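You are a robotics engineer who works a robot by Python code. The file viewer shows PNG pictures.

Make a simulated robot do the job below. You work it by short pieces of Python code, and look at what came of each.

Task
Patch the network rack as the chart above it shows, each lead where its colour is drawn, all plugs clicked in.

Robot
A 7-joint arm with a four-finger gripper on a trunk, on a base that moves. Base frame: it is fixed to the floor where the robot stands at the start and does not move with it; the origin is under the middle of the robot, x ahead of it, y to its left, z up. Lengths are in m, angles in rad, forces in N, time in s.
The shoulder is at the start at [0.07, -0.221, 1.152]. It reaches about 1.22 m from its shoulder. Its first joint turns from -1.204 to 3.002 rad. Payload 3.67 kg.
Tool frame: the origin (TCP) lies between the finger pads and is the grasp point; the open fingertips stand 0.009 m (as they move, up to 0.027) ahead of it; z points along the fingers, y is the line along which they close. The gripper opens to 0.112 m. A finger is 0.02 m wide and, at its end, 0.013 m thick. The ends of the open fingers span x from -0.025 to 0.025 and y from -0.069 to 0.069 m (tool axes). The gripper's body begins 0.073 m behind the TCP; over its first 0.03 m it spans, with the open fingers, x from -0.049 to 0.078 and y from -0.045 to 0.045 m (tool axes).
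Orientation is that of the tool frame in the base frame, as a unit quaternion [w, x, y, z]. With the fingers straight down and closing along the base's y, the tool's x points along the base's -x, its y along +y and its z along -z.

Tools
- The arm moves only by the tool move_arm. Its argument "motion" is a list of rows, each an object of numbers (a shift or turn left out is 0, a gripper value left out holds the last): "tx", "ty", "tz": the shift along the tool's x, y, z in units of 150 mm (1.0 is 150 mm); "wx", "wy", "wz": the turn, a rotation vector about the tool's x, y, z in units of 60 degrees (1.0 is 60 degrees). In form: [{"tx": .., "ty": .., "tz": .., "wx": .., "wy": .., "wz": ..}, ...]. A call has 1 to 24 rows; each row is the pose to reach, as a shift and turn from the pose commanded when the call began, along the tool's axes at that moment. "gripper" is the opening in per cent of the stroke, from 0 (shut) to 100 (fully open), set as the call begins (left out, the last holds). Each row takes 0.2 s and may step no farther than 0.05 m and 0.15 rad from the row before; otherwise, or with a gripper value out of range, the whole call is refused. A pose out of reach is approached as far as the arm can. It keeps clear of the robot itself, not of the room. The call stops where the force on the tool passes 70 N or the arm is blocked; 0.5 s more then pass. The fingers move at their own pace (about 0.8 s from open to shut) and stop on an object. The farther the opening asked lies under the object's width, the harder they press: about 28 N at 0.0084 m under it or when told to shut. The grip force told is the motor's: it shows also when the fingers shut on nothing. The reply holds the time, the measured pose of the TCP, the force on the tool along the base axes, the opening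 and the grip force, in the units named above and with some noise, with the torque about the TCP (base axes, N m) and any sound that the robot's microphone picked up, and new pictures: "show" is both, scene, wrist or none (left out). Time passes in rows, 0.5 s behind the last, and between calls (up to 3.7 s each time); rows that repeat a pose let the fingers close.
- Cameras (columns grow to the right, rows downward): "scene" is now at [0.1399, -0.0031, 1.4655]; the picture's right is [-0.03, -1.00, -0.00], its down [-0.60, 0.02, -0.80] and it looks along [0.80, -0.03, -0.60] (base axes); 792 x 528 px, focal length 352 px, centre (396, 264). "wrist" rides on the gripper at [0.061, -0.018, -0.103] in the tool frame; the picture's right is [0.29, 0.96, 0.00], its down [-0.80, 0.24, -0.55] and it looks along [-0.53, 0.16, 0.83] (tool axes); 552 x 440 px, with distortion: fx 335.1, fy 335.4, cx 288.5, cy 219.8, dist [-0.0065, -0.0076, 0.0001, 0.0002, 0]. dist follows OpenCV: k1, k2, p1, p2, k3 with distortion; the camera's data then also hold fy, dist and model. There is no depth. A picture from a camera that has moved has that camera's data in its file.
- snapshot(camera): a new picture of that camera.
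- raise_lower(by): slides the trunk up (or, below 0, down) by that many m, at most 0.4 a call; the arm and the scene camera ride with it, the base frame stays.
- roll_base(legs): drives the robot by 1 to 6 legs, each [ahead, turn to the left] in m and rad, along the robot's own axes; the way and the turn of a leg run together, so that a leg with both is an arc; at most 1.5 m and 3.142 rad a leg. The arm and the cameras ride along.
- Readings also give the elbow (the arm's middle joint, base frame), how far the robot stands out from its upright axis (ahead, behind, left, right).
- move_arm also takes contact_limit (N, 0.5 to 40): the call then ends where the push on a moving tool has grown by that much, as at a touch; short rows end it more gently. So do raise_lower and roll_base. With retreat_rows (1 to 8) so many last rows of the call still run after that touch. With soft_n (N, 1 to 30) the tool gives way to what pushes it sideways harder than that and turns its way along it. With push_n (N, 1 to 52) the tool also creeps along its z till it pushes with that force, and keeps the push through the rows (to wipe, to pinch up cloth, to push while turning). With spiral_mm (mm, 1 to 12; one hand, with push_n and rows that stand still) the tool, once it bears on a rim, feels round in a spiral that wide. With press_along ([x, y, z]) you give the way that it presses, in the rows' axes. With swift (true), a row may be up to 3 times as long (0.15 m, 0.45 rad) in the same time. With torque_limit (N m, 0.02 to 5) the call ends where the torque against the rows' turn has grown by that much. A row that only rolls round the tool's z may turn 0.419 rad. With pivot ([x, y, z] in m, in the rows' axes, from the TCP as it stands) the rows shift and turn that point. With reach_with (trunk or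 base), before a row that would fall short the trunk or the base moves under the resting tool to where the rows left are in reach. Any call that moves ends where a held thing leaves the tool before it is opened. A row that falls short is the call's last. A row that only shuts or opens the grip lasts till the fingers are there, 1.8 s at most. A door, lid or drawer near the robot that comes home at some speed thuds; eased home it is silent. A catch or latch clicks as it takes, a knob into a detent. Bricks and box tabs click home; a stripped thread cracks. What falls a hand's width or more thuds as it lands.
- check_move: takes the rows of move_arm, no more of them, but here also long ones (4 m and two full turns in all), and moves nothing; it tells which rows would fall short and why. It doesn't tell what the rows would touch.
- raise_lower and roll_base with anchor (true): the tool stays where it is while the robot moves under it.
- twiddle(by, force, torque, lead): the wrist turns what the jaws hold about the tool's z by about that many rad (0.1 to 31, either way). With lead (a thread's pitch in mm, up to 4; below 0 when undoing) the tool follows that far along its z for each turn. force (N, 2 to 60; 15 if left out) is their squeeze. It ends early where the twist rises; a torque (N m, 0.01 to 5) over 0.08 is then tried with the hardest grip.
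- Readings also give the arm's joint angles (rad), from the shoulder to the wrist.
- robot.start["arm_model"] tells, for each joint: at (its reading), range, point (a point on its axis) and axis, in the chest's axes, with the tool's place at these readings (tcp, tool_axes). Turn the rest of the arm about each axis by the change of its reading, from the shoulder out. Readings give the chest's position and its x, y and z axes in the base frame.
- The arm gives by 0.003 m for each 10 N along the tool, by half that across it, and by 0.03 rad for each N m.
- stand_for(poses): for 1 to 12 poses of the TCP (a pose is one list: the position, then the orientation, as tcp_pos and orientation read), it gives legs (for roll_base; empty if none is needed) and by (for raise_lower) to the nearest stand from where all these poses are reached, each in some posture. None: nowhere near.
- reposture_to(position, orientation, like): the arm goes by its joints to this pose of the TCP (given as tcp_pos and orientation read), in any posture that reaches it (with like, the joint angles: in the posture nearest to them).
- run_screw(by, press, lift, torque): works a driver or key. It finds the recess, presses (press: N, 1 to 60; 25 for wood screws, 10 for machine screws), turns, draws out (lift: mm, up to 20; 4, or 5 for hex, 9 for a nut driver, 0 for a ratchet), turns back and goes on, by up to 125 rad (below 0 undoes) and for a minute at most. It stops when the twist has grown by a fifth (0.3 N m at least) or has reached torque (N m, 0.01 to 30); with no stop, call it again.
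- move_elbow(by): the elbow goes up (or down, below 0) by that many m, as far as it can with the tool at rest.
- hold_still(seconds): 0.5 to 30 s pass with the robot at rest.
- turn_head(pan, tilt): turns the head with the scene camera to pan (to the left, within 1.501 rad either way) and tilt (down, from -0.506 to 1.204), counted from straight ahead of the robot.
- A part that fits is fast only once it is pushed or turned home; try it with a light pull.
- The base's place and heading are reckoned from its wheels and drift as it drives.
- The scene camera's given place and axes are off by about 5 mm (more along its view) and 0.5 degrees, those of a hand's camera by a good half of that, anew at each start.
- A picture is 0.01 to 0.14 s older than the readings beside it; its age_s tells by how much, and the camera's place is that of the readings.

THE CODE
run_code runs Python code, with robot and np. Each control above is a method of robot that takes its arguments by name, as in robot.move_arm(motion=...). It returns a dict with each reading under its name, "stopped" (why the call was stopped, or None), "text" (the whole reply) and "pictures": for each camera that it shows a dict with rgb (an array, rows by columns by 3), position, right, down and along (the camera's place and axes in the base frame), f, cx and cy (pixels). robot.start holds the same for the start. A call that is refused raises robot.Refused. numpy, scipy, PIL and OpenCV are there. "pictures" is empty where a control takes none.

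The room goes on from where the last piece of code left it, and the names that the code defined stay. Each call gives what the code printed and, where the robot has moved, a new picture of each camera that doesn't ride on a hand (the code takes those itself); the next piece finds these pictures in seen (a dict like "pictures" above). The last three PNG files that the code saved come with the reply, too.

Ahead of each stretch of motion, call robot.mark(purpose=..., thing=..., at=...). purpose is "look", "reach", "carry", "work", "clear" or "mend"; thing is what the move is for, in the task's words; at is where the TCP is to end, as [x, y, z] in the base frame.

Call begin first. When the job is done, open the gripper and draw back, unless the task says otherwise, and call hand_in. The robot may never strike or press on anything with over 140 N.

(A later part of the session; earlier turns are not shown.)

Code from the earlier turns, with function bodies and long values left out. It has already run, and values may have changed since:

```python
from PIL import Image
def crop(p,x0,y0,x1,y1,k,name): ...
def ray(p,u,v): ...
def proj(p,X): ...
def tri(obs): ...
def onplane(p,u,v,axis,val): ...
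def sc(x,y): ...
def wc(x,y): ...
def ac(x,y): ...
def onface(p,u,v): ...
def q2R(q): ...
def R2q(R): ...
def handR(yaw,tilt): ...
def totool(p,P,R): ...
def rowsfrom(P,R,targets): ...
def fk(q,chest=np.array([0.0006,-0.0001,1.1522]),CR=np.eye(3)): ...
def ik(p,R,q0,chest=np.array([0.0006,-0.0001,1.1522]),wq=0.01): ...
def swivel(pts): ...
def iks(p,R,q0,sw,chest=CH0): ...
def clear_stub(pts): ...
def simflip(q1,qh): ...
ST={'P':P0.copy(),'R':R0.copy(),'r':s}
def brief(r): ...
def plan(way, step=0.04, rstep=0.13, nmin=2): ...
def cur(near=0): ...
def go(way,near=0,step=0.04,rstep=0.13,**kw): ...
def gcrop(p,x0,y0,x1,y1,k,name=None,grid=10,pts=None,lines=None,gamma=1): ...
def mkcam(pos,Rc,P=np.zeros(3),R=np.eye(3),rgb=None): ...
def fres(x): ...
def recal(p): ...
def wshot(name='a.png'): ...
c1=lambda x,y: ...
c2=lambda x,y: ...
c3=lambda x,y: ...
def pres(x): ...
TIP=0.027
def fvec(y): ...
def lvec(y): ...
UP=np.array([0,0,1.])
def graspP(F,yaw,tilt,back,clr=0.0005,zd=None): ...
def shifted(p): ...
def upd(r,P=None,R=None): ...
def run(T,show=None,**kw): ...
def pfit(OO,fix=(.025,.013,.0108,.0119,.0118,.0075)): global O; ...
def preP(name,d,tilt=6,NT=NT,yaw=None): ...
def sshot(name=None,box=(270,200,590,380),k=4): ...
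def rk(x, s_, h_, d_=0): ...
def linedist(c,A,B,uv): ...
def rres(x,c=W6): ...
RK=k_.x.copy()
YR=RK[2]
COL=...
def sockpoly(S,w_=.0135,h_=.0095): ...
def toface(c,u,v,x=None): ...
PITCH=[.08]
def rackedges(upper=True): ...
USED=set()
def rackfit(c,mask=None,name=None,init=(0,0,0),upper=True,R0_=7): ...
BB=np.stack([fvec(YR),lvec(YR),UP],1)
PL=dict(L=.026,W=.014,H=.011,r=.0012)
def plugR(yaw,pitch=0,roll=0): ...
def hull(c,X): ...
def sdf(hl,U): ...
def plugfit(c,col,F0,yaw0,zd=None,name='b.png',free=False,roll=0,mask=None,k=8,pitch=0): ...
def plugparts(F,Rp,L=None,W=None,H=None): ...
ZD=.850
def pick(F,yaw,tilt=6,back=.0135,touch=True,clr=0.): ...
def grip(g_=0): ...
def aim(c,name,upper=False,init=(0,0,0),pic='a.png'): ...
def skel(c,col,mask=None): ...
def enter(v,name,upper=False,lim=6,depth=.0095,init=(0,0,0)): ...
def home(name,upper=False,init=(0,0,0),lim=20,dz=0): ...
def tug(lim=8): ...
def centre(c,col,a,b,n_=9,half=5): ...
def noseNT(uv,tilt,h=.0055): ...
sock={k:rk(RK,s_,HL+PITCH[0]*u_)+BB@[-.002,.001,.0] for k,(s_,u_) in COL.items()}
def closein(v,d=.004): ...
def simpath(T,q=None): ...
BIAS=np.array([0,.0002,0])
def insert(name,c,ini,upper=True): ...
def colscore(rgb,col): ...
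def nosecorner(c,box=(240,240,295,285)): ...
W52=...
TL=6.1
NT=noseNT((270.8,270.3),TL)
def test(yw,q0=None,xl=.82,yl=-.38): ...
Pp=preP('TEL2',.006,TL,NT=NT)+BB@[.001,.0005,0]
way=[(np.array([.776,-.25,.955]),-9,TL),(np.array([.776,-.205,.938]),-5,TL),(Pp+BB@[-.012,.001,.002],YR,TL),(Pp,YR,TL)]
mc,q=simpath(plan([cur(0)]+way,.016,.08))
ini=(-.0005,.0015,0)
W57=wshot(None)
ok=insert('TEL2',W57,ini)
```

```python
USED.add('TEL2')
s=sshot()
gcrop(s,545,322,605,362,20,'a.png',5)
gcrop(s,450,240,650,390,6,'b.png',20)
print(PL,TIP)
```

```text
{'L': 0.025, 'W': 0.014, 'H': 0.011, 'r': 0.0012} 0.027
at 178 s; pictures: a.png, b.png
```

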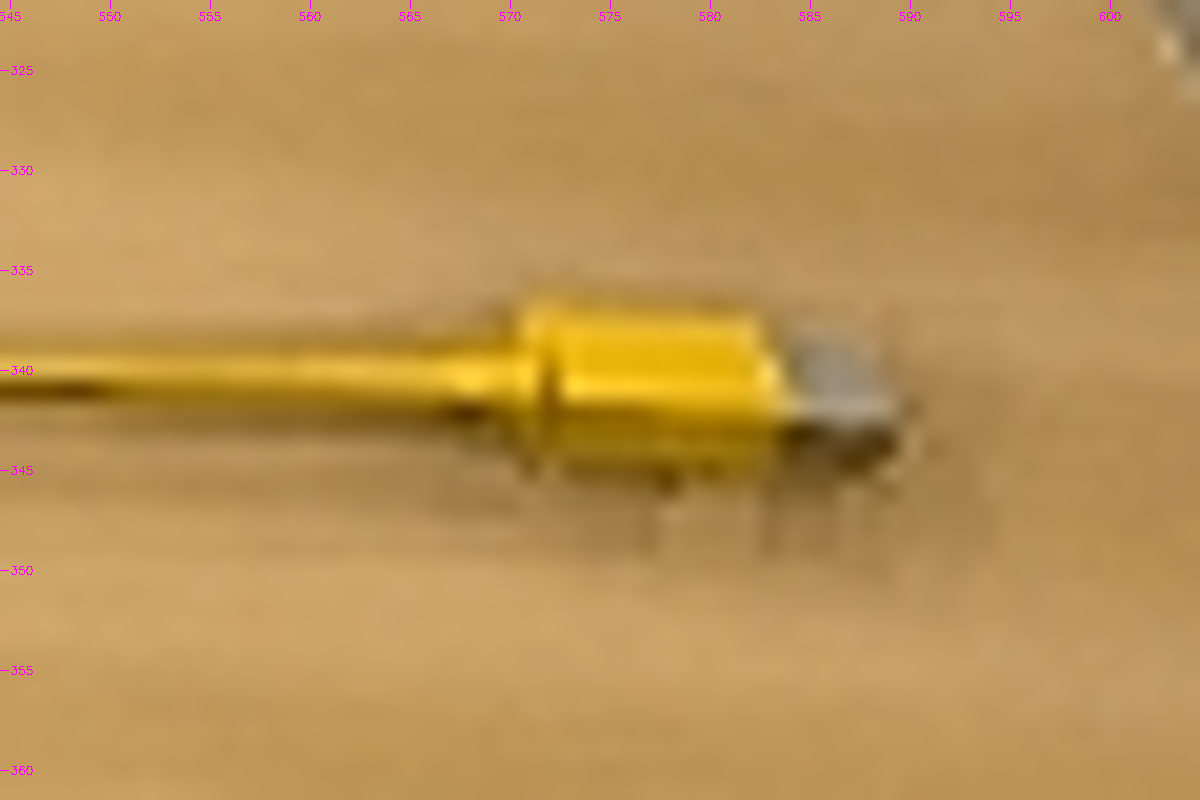

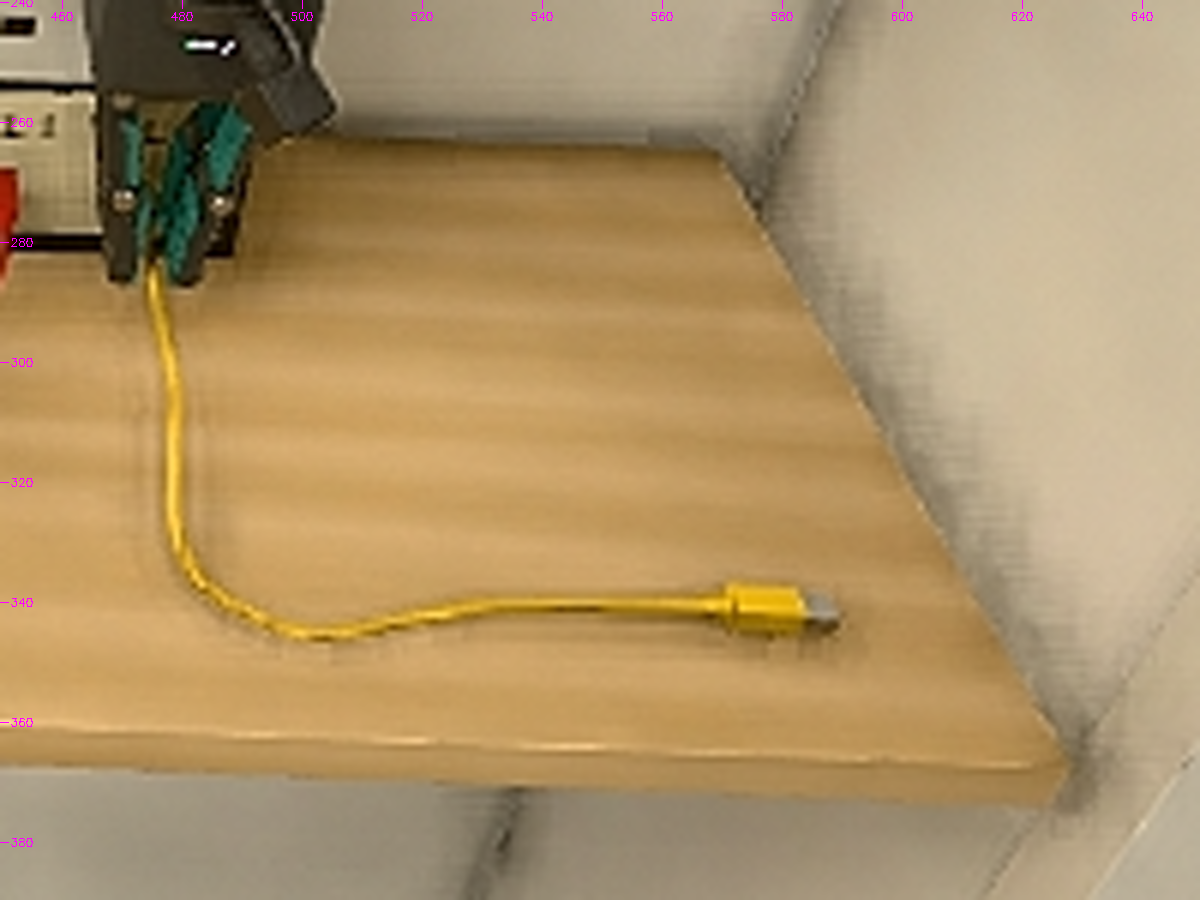

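```python
a=onplane(s,571.5,339.1,2,.862);b=onplane(s,583.2,339.8,2,.862);print(a,b,np.linalg.norm(b-a),np.degrees(np.arctan2(*(b-a)[[1,0]])))
c0=onplane(s,545,340.4,2,.857);c1=onplane(s,568,340.4,2,.857);print(c0,c1,np.degrees(np.arctan2(*(c1-c0)[[1,0]])))
print('desk right edge',onplane(s,612,341,2,.85),onplane(s,628,367,2,.85),onplane(s,570,265,2,.85))
F=np.r_[b[:2],ZD+.0055];yaw=-94
H=graspP(F,yaw,2,.005,clr=0)+[0,0,.028];print(H)
Pa=ST['P'].copy()
way=[(Pa+BB@[-.014,0,.026],-4.8,6),(np.array([.755,-.27,.962]),-28,4.5),(np.array([.675,-.355,.95]),-72,2.5),(H,yaw,2)]
mc,q=simpath(plan([cur(0)]+way,.035,.13))
pts=fk(q,np.array(ST['r']['chest position']))[2];print(np.round(pts,3))
```

```text
[ 0.6469 -0.4087  0.862 ] [ 0.6441 -0.4337  0.862 ] 0.025112007591401458 -96.5040099702434
[ 0.6494 -0.3517  0.857 ] [ 0.6477 -0.4027  0.857 ] -91.94032479256367
desk right edge [ 0.6485 -0.5053  0.85  ] [ 0.5788 -0.5021  0.85  ] [ 0.9295 -0.5317  0.85  ]
[ 0.6462 -0.4028  0.9059]
sim: rows 15 min clear 0.072 max err 0.0000 end q [ 2.46  0.05 -0.32  2.    0.28 -0.49  1.11] sw 99
[[ 0.069 -0.137  1.151]
 [ 0.069 -0.222  1.151]
 [ 0.168 -0.23   1.272]
 [ 0.423 -0.26   1.532]
 [ 0.517 -0.308  1.413]
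 [ 0.647 -0.395  1.127]
 [ 0.647 -0.397  1.072]]
at 178 s; pictures: none, as the robot has not moved
```

```python
robot.mark(purpose='clear',thing='yellow lead in TEL 2',at=[float(x) for x in Pa+BB@[-.014,0,.026]])
grip(26)
robot.mark(purpose='reach',thing='yellow lead, second plug',at=[float(x) for x in graspP(F,yaw,2,.0055,clr=0)])
go(way,0,.035,.13)
W58=wshot('a.png')
hs=[hull(W58,p_) for p_ in plugparts(F,plugR(yaw))];al=np.concatenate(hs);lo=(al.min(0)-22).astype(int);hi=(al.max(0)+22).astype(int)
A=gcrop(W58,lo[0],lo[1],hi[0],hi[1],9,None,10,gamma=.9,lines=[(np.r_[h_,h_[:1]],(255,0,255)) for h_ in hs])
B=gcrop(W58,lo[0],lo[1],hi[0],hi[1],9,None,10,gamma=.9)
Image.fromarray(np.concatenate([A,B],1)).save('b.png')
```

```text
t 178.8 stop None tcp [0.8165, -0.2241, 0.9173] yaw -4.6 tilt 6.2 F [0.4, -0.7, -0.3] T [0.02, 0.03, 0.04] open 0.0291 grip 0.0
   q [ 2.347  0.094  0.091  1.681 -0.251 -0.579  0.276] elbow [0.4646, -0.2672, 1.485] sw 83 clear 0.189 chest [-0.0005, -0.001, 1.1506] {'stopped': None, 'text': "time: 178.8\ntcp_pos: [0.8165, -0.2241, 0.9173]\norientation: [0.054, 0.04, 0.998, 0.0]\nft_force: [0.4, -0.7, -0.3]\nmean force: [-0.06, 0.04, -0.28]\nwrist_torque: [0.02, 0.03, 0.04]\nopening: 0.0291\ngrasp_force: 0.0\njoint angles: [2.347, 0.094, 0.091, 1.681, -0.251, -0.579, 0.276]\nelbow: [0.4646, -0.2672, 1.485]\njoints allow a turn about the tool's z of: [2.443, -3.84]\ntrunk travel left (down, up): [-0.598, 0.242]\nrobot x, y, heading: [0.0004, 0.0035, -0.003]\nstands out: [0.857, 0.28, 0.3, 0.333]\nchest position: [-0.0005, -0.001, 1.1506]\nchest axes: [[1.0, 0.0, -0.0002], [0.0, 1.0, 0.0003], [0.0002, -0.0003, 1.0]]\nhead pan, tilt: [-0.033, 0.648]", 'time': 178.8, 'tcp_pos': [0.8165, -0.2241, 0.9173], 'orientation': [0.054, 0.04, 0.998, 0.0], 'ft_force':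 [0.4, -0.7, -0.3], 'mean force': [-0.06, 0.04, -0.28], 'wrist_torque': [0.02, 0.03, 0.04], 'opening': 0.0291, 'grasp_force': 0.0, 'joint angles': [2.347, 0.094, 0.091, 1.681, -0.251, -0.579, 0.276], 'elbow': [0.4646, -0.2672, 1.485], "joints allow a turn about the tool's z of": [2.443, -3.84], 'trunk travel left (down, up)': [-0.598, 0.242], 'robot x, y, heading': [0.0004, 0.0035, -0.003], 'stands out': [0.857, 0.28, 0.3, 0.333], 'chest position': [-0.0005, -0.001, 1.1506], 'chest axes': [[1.0, 0.0, -0.0002], [0.0, 1.0, 0.0003], [0.0002, -0.0003, 1.0]], 'head pan, tilt': [-0.033, 0.648], 'pictures': {}}
t 182.3 stop None tcp [0.6446, -0.4033, 0.9072] yaw -94.1 tilt 2.0 F [0.8, 0.8, 0.3] T [0.03, 0.01, 0.01] open 0.0291 grip 0.2
   q [ 2.463  0.049 -0.326  2.     0.278 -0.49   1.11 ] elbow [0.4222, -0.2575, 1.531] sw 99 clear 0.072 chest [-0.0007, -0.0011, 1.1504] {'stopped': None, 'text': "time: 182.3\ntcp_pos: [0.6446, -0.4033, 0.9072]\norientation: [0.011, 0.732, 0.681, -0.014]\nft_force: [0.8, 0.8, 0.3]\nwrist_torque: [0.03, 0.01, 0.01]\nopening: 0.0291\ngrasp_force: 0.2\njoint angles: [2.463, 0.049, -0.326, 2.0, 0.278, -0.49, 1.11]\nelbow: [0.4222, -0.2575, 1.531]\njoints allow a turn about the tool's z of: [2.269, -5.411]\ntrunk travel left (down, up): [-0.598, 0.242]\nrobot x, y, heading: [0.0004, 0.0035, -0.003]\nstands out: [0.716, 0.28, 0.3, 0.462]\nchest position: [-0.0007, -0.0011, 1.1504]\nchest axes: [[1.0, 0.0001, 0.0], [-0.0001, 1.0, 0.0004], [0.0, -0.0004, 1.0]]\nhead pan, tilt: [-0.033, 0.648]", 'time': 182.3, 'tcp_pos': [0.6446, -0.4033, 0.9072], 'orientation': [0.011, 0.732, 0.681, -0.014], 'ft_force': [0.8, 0.8, 0.3], 'wrist_torque': [0.03, 0.01, 0.01], 'opening': 0.0291, 'grasp_force': 0.2, 'joint angles': [2.463, 0.049, -0.326, 2.0, 0.278, -0.49, 1.11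], 'elbow': [0.4222, -0.2575, 1.531], "joints allow a turn about the tool's z of": [2.269, -5.411], 'trunk travel left (down, up)': [-0.598, 0.242], 'robot x, y, heading': [0.0004, 0.0035, -0.003], 'stands out': [0.716, 0.28, 0.3, 0.462], 'chest position': [-0.0007, -0.0011, 1.1504], 'chest axes': [[1.0, 0.0001, 0.0], [-0.0001, 1.0, 0.0004], [0.0, -0.0004, 1.0]], 'head pan, tilt': [-0.033, 0.648], 'pictures': {}}
at 182 s; pictures: scene, a.png, b.png
```

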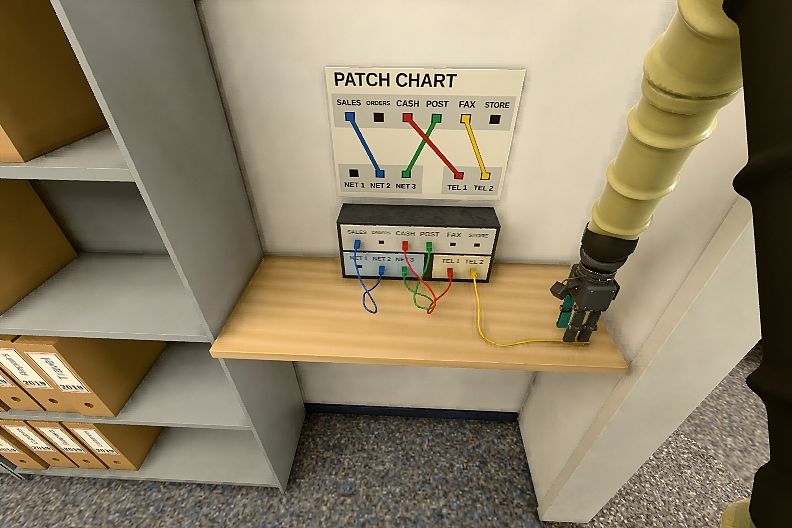

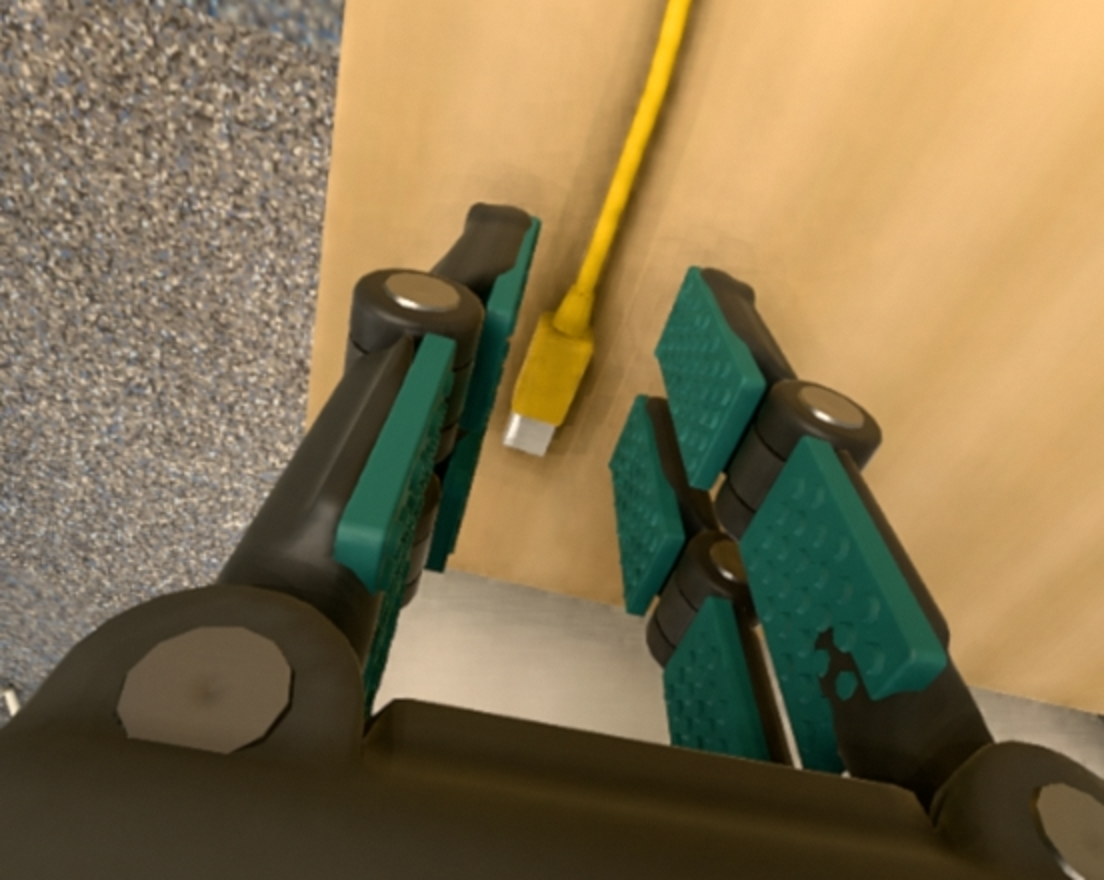

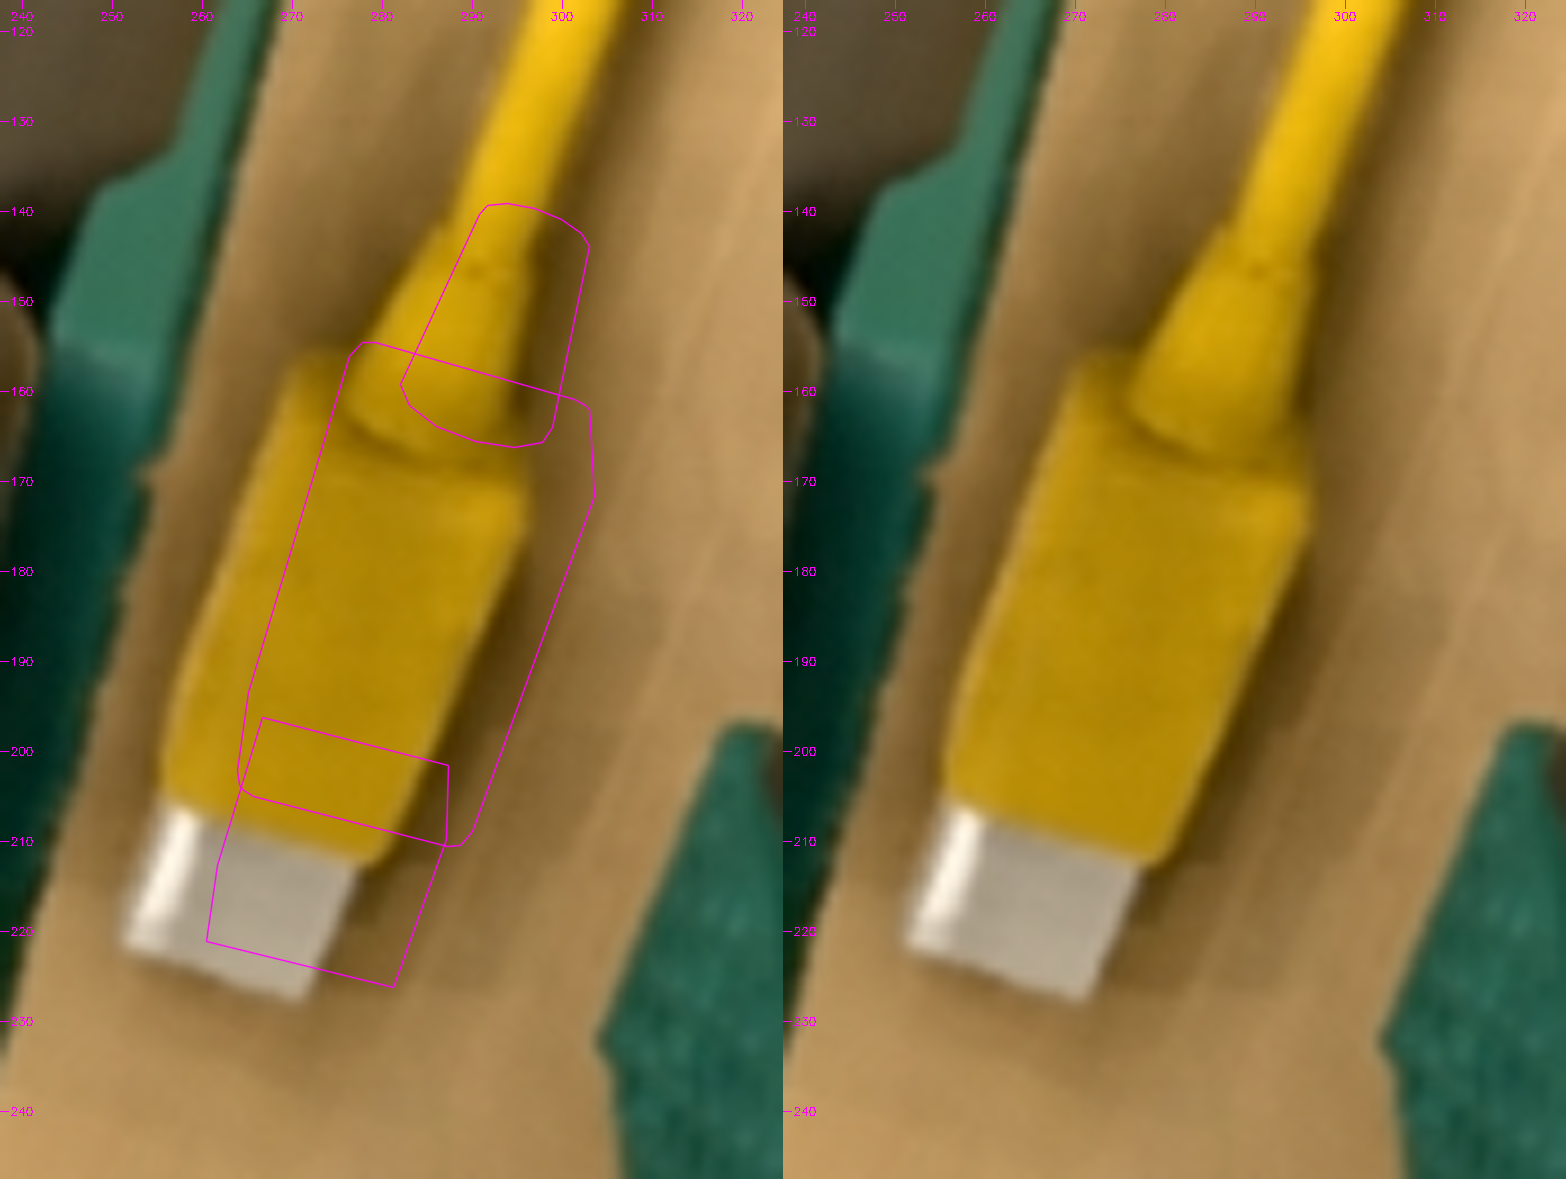

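```python
F2=F-lvec(-94)*.0046+fvec(-94)*.0027;yaw2=-97
hs=[hull(W58,p_) for p_ in plugparts(F2,plugR(yaw2))];al=np.concatenate(hs);lo=(al.min(0)-12).astype(int);hi=(al.max(0)+12).astype(int)
gcrop(W58,lo[0],lo[1],hi[0],hi[1],9,'b.png',10,gamma=.9,lines=[(np.r_[h_,h_[:1]],(255,0,255)) for h_ in hs]);print(F2)
```

```text
[ 0.6393 -0.4361  0.8555]
at 182 s; pictures: b.png
```

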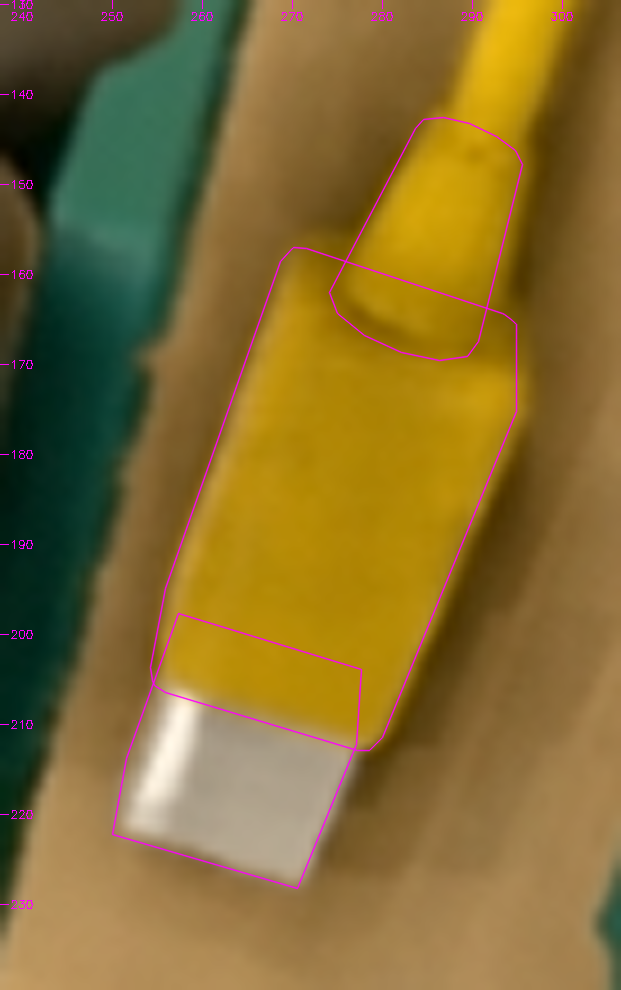

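```python
F2=F2+lvec(-97)*.0003-fvec(-97)*.0004
pick(F2,yaw2,tilt=2,back=.0055)
W59=wshot(None);print(nosecorner(W59))
gcrop(W59,235,170,325,290,9,'b.png',10,gamma=.6)
```

```text
t 184.6 stop stopped in row 8: the force on the tool changed by as much as was asked; the commanded pose now lies on the row's line, as far along as the tool got tcp [0.6431, -0.4036, 0.8787] yaw -97.0 tilt 1.8 F [0.9, 0.9, 2.2] T [0.06, 0.03, -0.02] open 0.0291 grip 0.0
   q [ 2.417  0.065 -0.318  2.     0.311 -0.442  1.131] elbow [0.4362, -0.2662, 1.5132] sw 99 clear 0.070 chest [-0.0006, -0.001, 1.1504] {'stopped': "stopped in row 8: the force on the tool changed by as much as was asked; the commanded pose now lies on the row's line, as far along as the tool got", 'text': "time: 184.6\ntcp_pos: [0.6431, -0.4036, 0.8787]\norientation: [0.011, 0.749, 0.663, -0.011]\nft_force: [0.9, 0.9, 2.2]\nwrist_torque: [0.06, 0.03, -0.02]\nopening: 0.0291\ngrasp_force: 0.0\njoint angles: [2.417, 0.065, -0.318, 2.0, 0.311, -0.442, 1.131]\nelbow: [0.4362, -0.2662, 1.5132]\njoints allow a turn about the tool's z of: [2.443, -5.411]\ntrunk travel left (down, up): [-0.598, 0.242]\nrobot x, y, heading: [0.0004, 0.0035, -0.003]\nstands out: [0.714, 0.28, 0.3, 0.463]\nchest position: [-0.0006, -0.001, 1.1504]\nchest axes: [[1.0, 0.0, -0.0001], [0.0, 1.0, 0.0003], [0.0001, -0.0003, 1.0]]\nhead pan, tilt: [-0.033, 0.648]\nstopped in row 8: the force on the tool changed by as much as was asked; the commanded pose now lies on the row's line, as far along as the tool got", 'time': 184.6, 'tcp_pos': [0.6431, -0.4036, 0.8787], 'orientation': [0.011, 0.749, 0.663, -0.011], 'ft_force': [0.9, 0.9, 2.2], 'wrist_torque': [0.06, 0.03, -0.02], 'opening': 0.0291, 'grasp_force': 0.0, 'joint angles': [2.417, 0.065, -0.318, 2.0, 0.311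, -0.442, 1.131], 'elbow': [0.4362, -0.2662, 1.5132], "joints allow a turn about the tool's z of": [2.443, -5.411], 'trunk travel left (down, up)': [-0.598, 0.242], 'robot x, y, heading': [0.0004, 0.0035, -0.003], 'stands out': [0.714, 0.28, 0.3, 0.463], 'chest position': [-0.0006, -0.001, 1.1504], 'chest axes': [[1.0, 0.0, -0.0001], [0.0, 1.0, 0.0003], [0.0001, -0.0003, 1.0]], 'head pan, tilt': [-0.033, 0.648], 'stopped in row 8': "the force on the tool changed by as much as was asked; the commanded pose now lies on the row's line, as far along as the tool got", 'pictures': {}}
G [ 0.6435 -0.4045  0.8779] off [-0.4  0.9  0.8]
(array([264.2427, 254.5583]), np.int32(412))
at 185 s; pictures: scene, b.png
```

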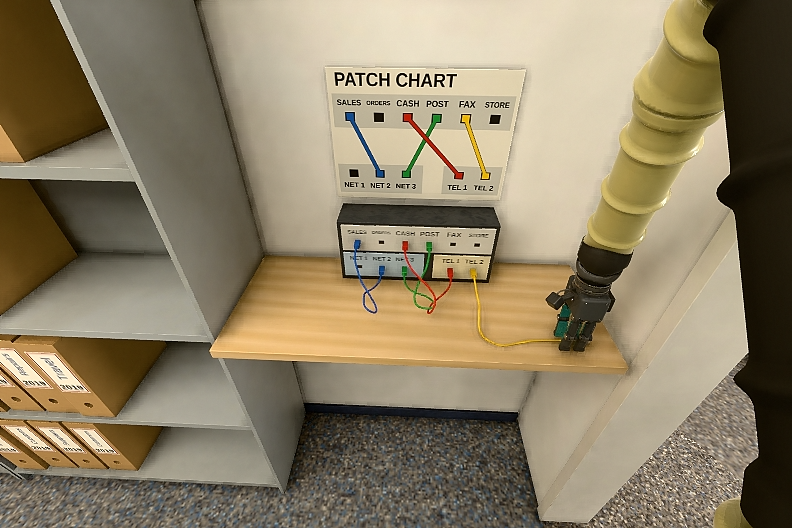

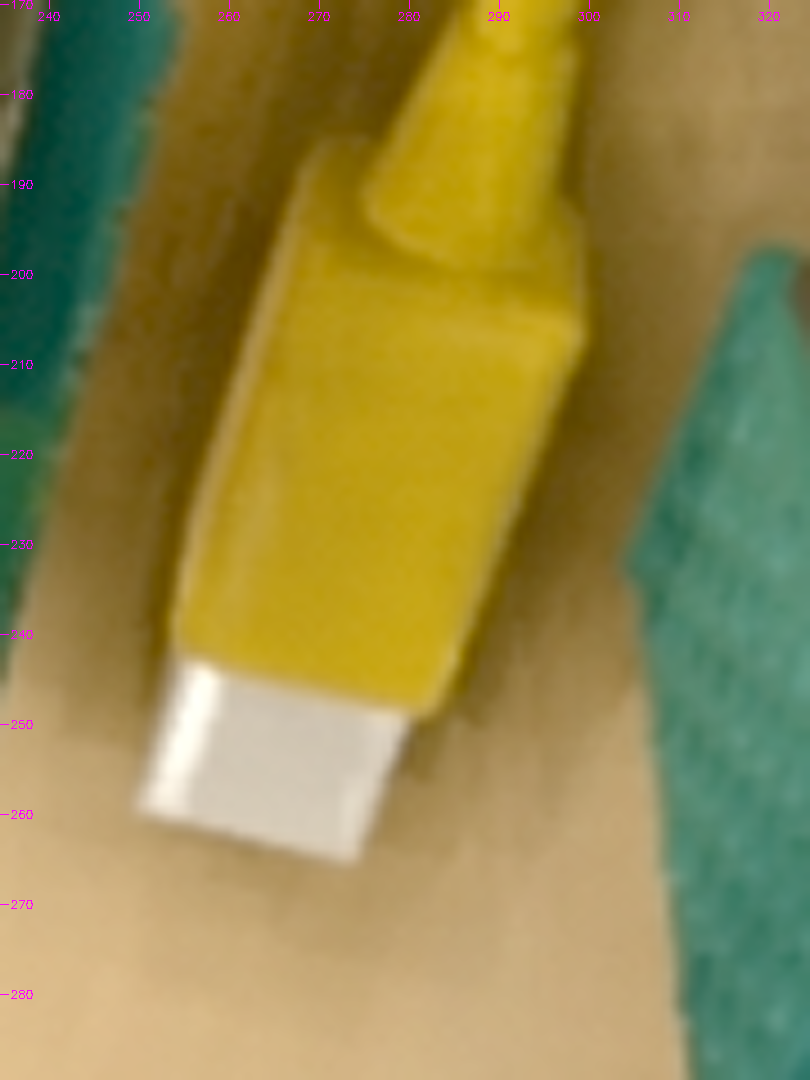

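```python
import io,contextlib
def brief(r):
    Rm=q2R(r['orientation']);f_=-Rm[:,0]
    print('t',r['time'],'stop',(r['stopped'] or '')[:50],'tcp',r['tcp_pos'],'yaw %.1f'%np.degrees(np.arctan2(f_[1],f_[0])),'tilt %.1f'%np.degrees(np.arcsin(f_[2])),'F',r['ft_force'],'open',r['opening'],'grip',r['grasp_force'],'heard',r.get('heard'),'elbow',r['elbow'])
run([(ST['P']-UP*.0005,ST['R'])],gripper=0)
W60=wshot('a.png');print(nosecorner(W60))
gcrop(W60,235,190,315,290,10,'b.png',5,gamma=.6)
```

```text
t 186.0 stop  tcp [0.6435, -0.4029, 0.8784] yaw -97.1 tilt 2.3 F [0.1, 0.4, 3.0] open 0.0141 grip 27.8 heard None elbow [0.4416, -0.2603, 1.5157]
(array([267.4102, 254.9559]), np.int32(295))
at 186 s; pictures: scene, a.png, b.png
```

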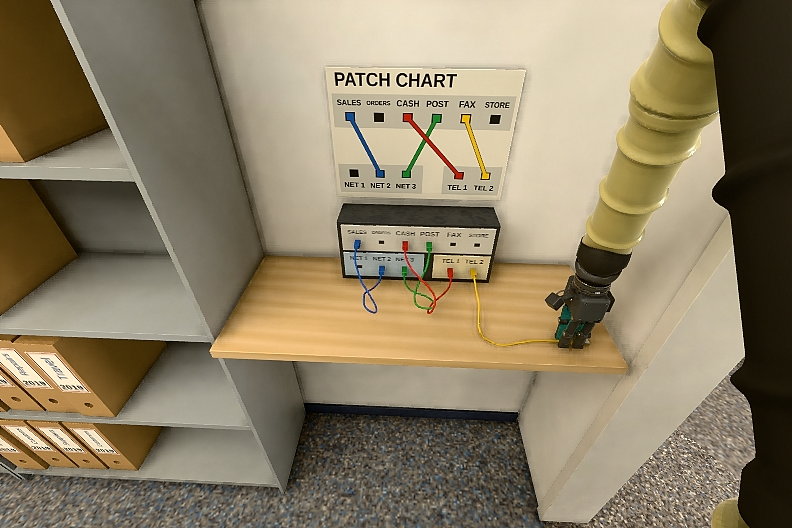

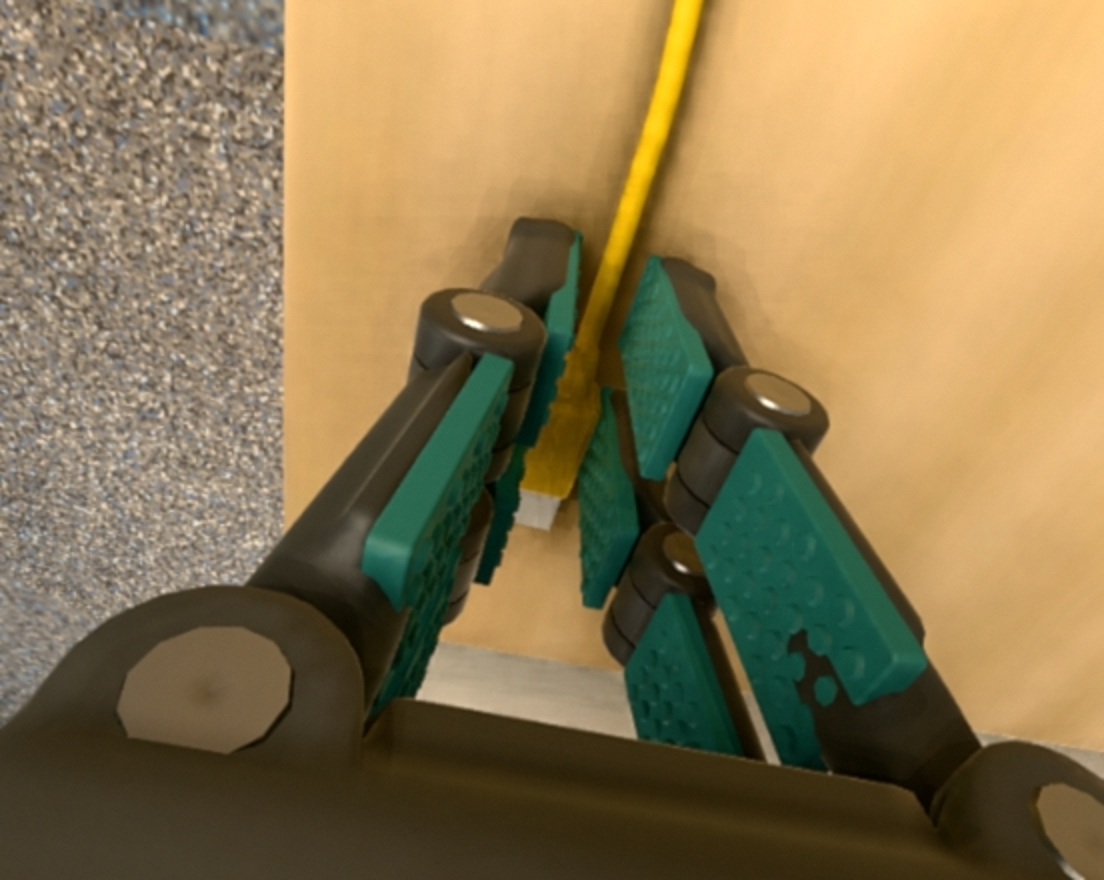

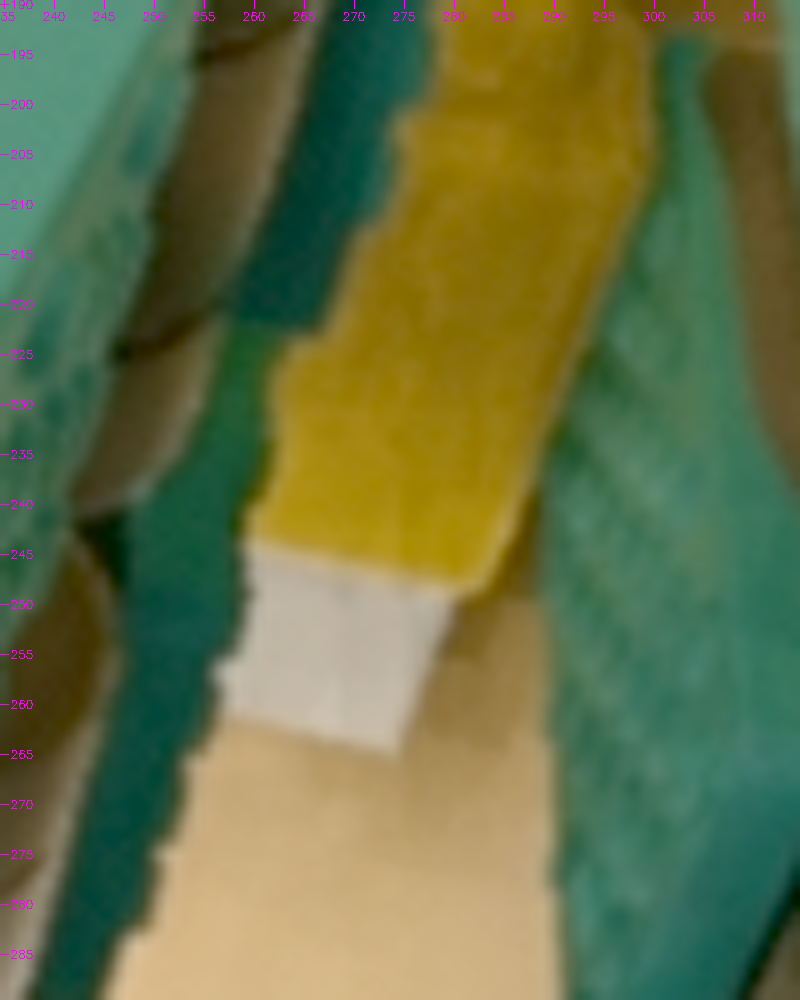

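```python
TL=2.1;NT=noseNT((274.6,265.3),TL);print(NT,sock['FAX'],sock['TEL2'],sock['POST'])
Pa=ST['P'].copy();E=preP('FAX',.005,TL,NT=NT);print(E)
way=[(Pa+[0.002,.005,.035],-96,2.2),(np.array([.665,-.335,.97]),-72,TL),(np.array([.71,-.245,1.018]),-37,TL),(E-fvec(YR)*.035+[0,-.007,.004],-8,TL),(E-fvec(YR)*.012,YR,TL),(E,YR,TL)]
T=plan([cur(-90)]+way,.024,.11)
simpath(T)
t2=sock['TEL2']-fvec(YR)*.0355
for p_,R_ in T[::2]:
    boot=p_+R_@NT+R_[:,0]*.0467
    print(np.round(p_,3),'boot dist %.3f'%np.linalg.norm(boot-t2))
```

```text
[-0.0425 -0.      0.024 ] [ 0.8605 -0.1691  0.9737] [ 0.8553 -0.2289  0.8937] [ 0.8657 -0.1093  0.9737]
[ 0.8123 -0.1649  0.9961]
sim: rows 19 min clear 0.074 max err 0.0000 end q [ 2.43  0.04  0.15  1.63 -0.19 -0.78  0.31] sw 83
[ 0.644 -0.402  0.892] boot dist 0.248
[ 0.649 -0.385  0.934] boot dist 0.231
[ 0.659 -0.354  0.958] boot dist 0.208
[ 0.67  -0.322  0.979] boot dist 0.188
[ 0.684 -0.291  1.001] boot dist 0.173
[ 0.701 -0.259  1.016] boot dist 0.159
[ 0.721 -0.227  1.017] boot dist 0.142
[ 0.745 -0.193  1.009] boot dist 0.124
[ 0.782 -0.167  0.999] boot dist 0.109
[ 0.812 -0.165  0.996] boot dist 0.100
at 186 s; pictures: none, as the robot has not moved
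```

```python
robot.mark(purpose='carry',thing='yellow lead to FAX',at=[float(x) for x in E])
r=run(T)
W61=wshot(None);print(nosecorner(W61))
gcrop(W61,235,200,315,300,9,'b.png',5,gamma=.6)
ini=(-.001,.0015,0)
v=aim(W61,'FAX',upper=True,init=ini)
```

```text
t 190.2 stop  tcp [0.8132, -0.1656, 0.9956] yaw -5.2 tilt 2.3 F [-0.7, 0.4, 0.3] open 0.0144 grip 27.8 heard None elbow [0.4372, -0.2375, 1.5217]
(array([273.7977, 266.4095]), np.int32(1028))
rack shift (in,left,up) mm [-0.73  2.22 -0.21] sd [0.24 0.09 0.29] rot deg [ 0.29 -0.06  0.41] n 122 rms 0.35
 socket - nose (in,left,up) mm [5.21 1.91 0.15]
at 190 s; pictures: scene, b.png, a.png
```

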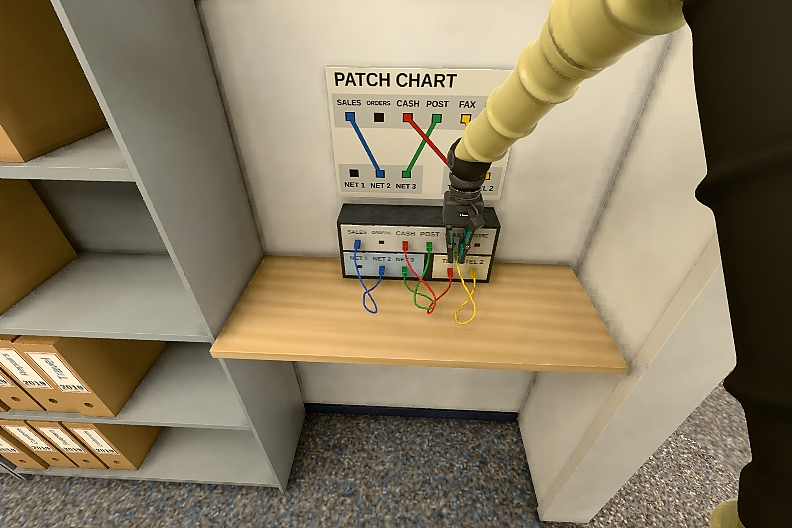

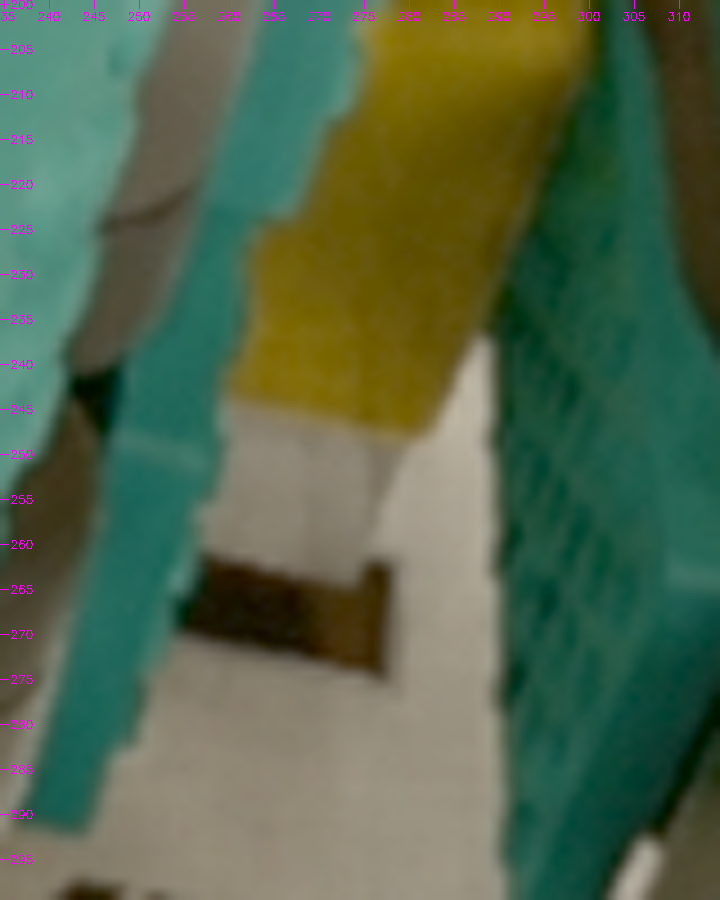

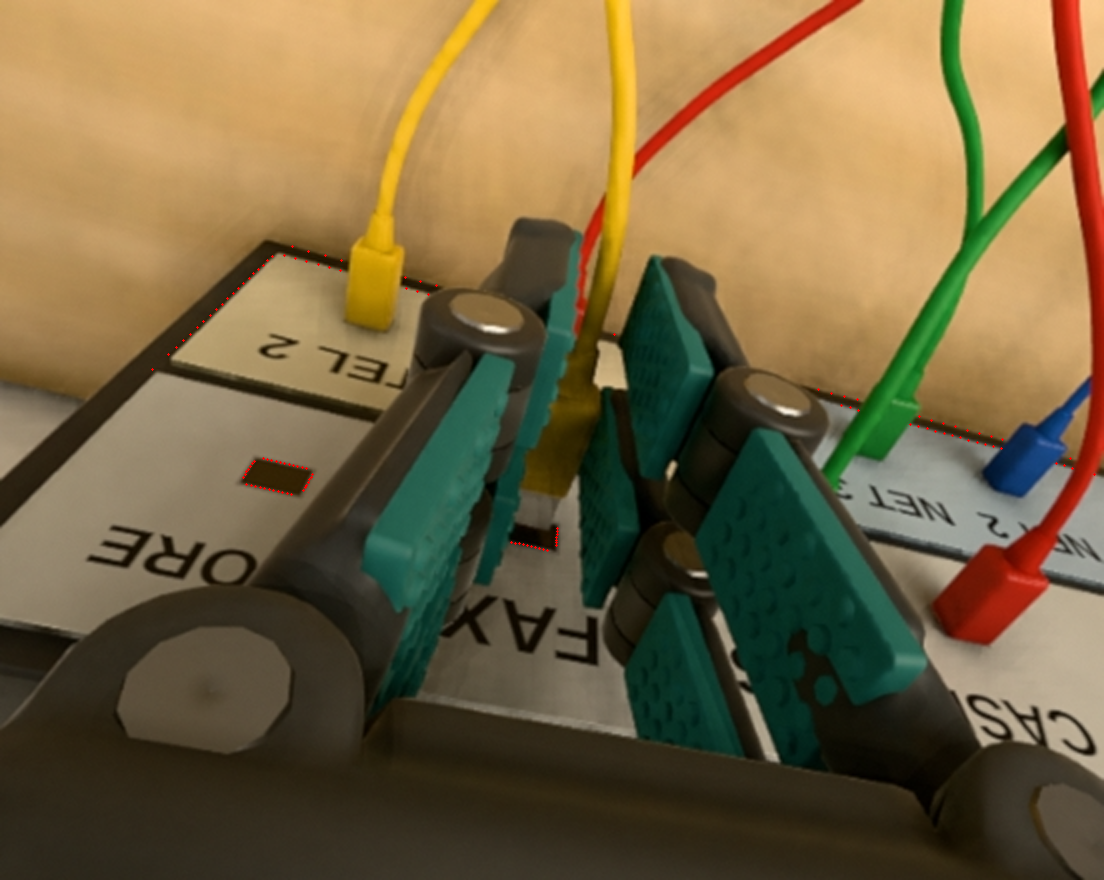

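```python
robot.mark(purpose='work',thing='yellow lead into FAX',at=[float(x) for x in preP('FAX',-.012,TL,NT=NT)])
ok=insert('FAX',W61,ini);print(ok)
```

```text
rack shift (in,left,up) mm [-0.73  2.22 -0.21] sd [0.24 0.09 0.29] rot deg [ 0.29 -0.06  0.41] n 122 rms 0.35
 socket - nose (in,left,up) mm [5.21 1.91 0.15]
t 191.0 stop  tcp [0.8158, -0.165, 0.9956] yaw -5.2 tilt 2.3 F [0.1, 0.3, -0.2] open 0.0144 grip 28.2 heard None elbow [0.4386, -0.2335, 1.5198]
rack shift (in,left,up) mm [ 3.77  0.26 -3.83] sd [0.59 0.23 0.63] rot deg [0.21 0.59 0.45] n 127 rms 0.26
 socket - nose (in,left,up) mm [ 7.17 -0.88 -3.47]
False
at 191 s; pictures: scene, a.png, b.png
```

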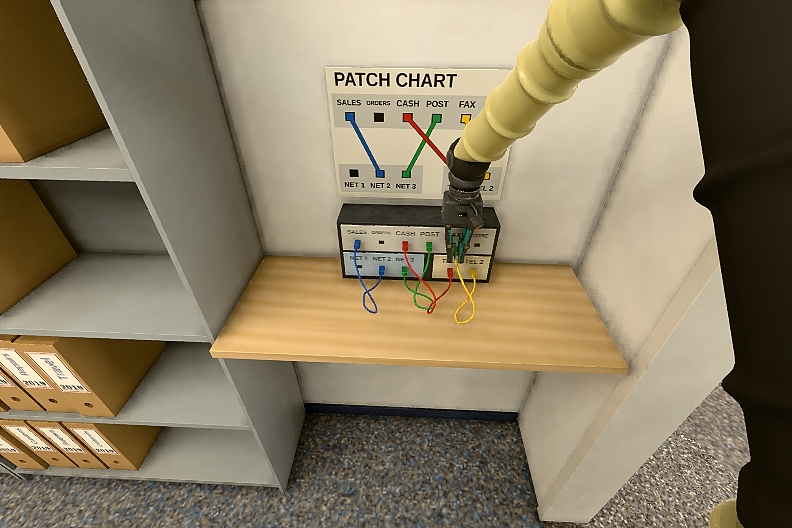

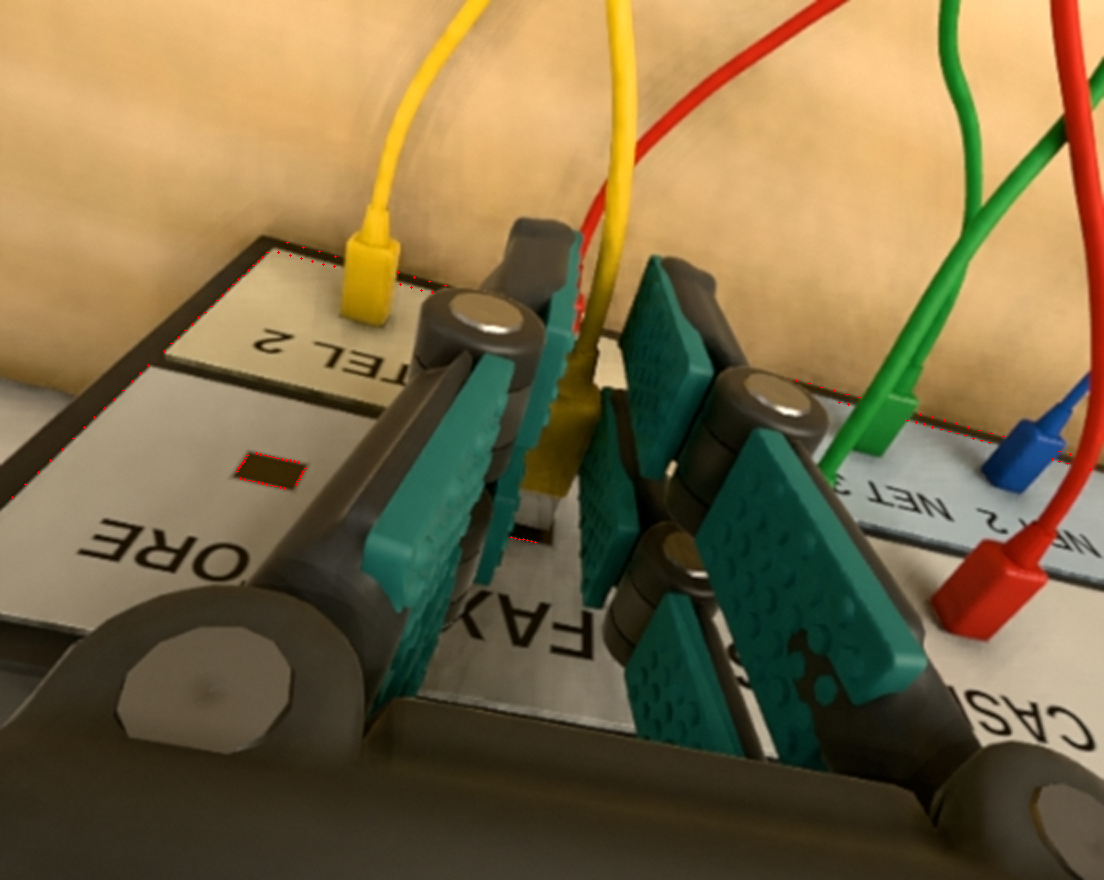

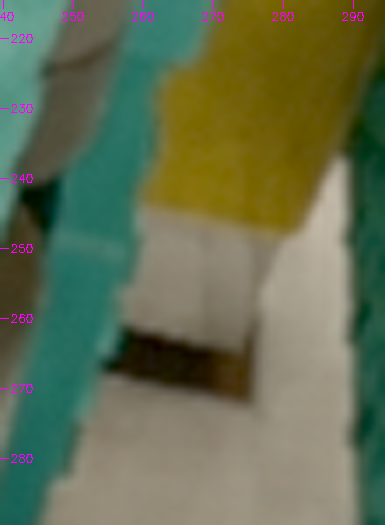

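```python
W62=wshot(None)
for i_ in [(-.0007,.0022,0),(-.002,.0025,.001),(-.003,.003,.002),(0,.002,-.001)]:
    v=aim(W62,'FAX',upper=True,init=i_)
d0=np.array([-.73,2.22,-.21])*1e-3
s_,u_=COL['FAX'];print('by the first fit',np.round(BB.T@(rk(RK,s_,RK[3]+PITCH[0]*u_)+BB@d0-W62['P']-W62['R']@NT)*1e3,2),BIAS)
v=aim(W62,'FAX',upper=True,init=(-.002,.0025,.001))
```

```text
rack shift (in,left,up) mm [ 3.73  0.27 -3.8 ] sd [0.6  0.23 0.64] rot deg [0.21 0.58 0.45] n 126 rms 0.27
 socket - nose (in,left,up) mm [ 7.13 -0.86 -3.44]
rack shift (in,left,up) mm [ 3.69  0.28 -3.74] sd [0.59 0.23 0.63] rot deg [0.21 0.57 0.46] n 127 rms 0.27
 socket - nose (in,left,up) mm [ 7.09 -0.85 -3.38]
rack shift (in,left,up) mm [ 3.69  0.29 -3.76] sd [0.6  0.23 0.64] rot deg [0.21 0.57 0.45] n 126 rms 0.27
 socket - nose (in,left,up) mm [ 7.1  -0.85 -3.4 ]
rack shift (in,left,up) mm [ 3.73  0.28 -3.79] sd [0.59 0.23 0.63] rot deg [0.2  0.57 0.44] n 126 rms 0.28
 socket - nose (in,left,up) mm [ 7.13 -0.86 -3.43]
by the first fit [2.67 1.09 0.15] [0.     0.0002 0.    ]
rack shift (in,left,up) mm [ 3.69  0.28 -3.74] sd [0.59 0.23 0.63] rot deg [0.21 0.57 0.46] n 127 rms 0.27
 socket - nose (in,left,up) mm [ 7.09 -0.85 -3.38]
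at 191 s; pictures: a.png
```

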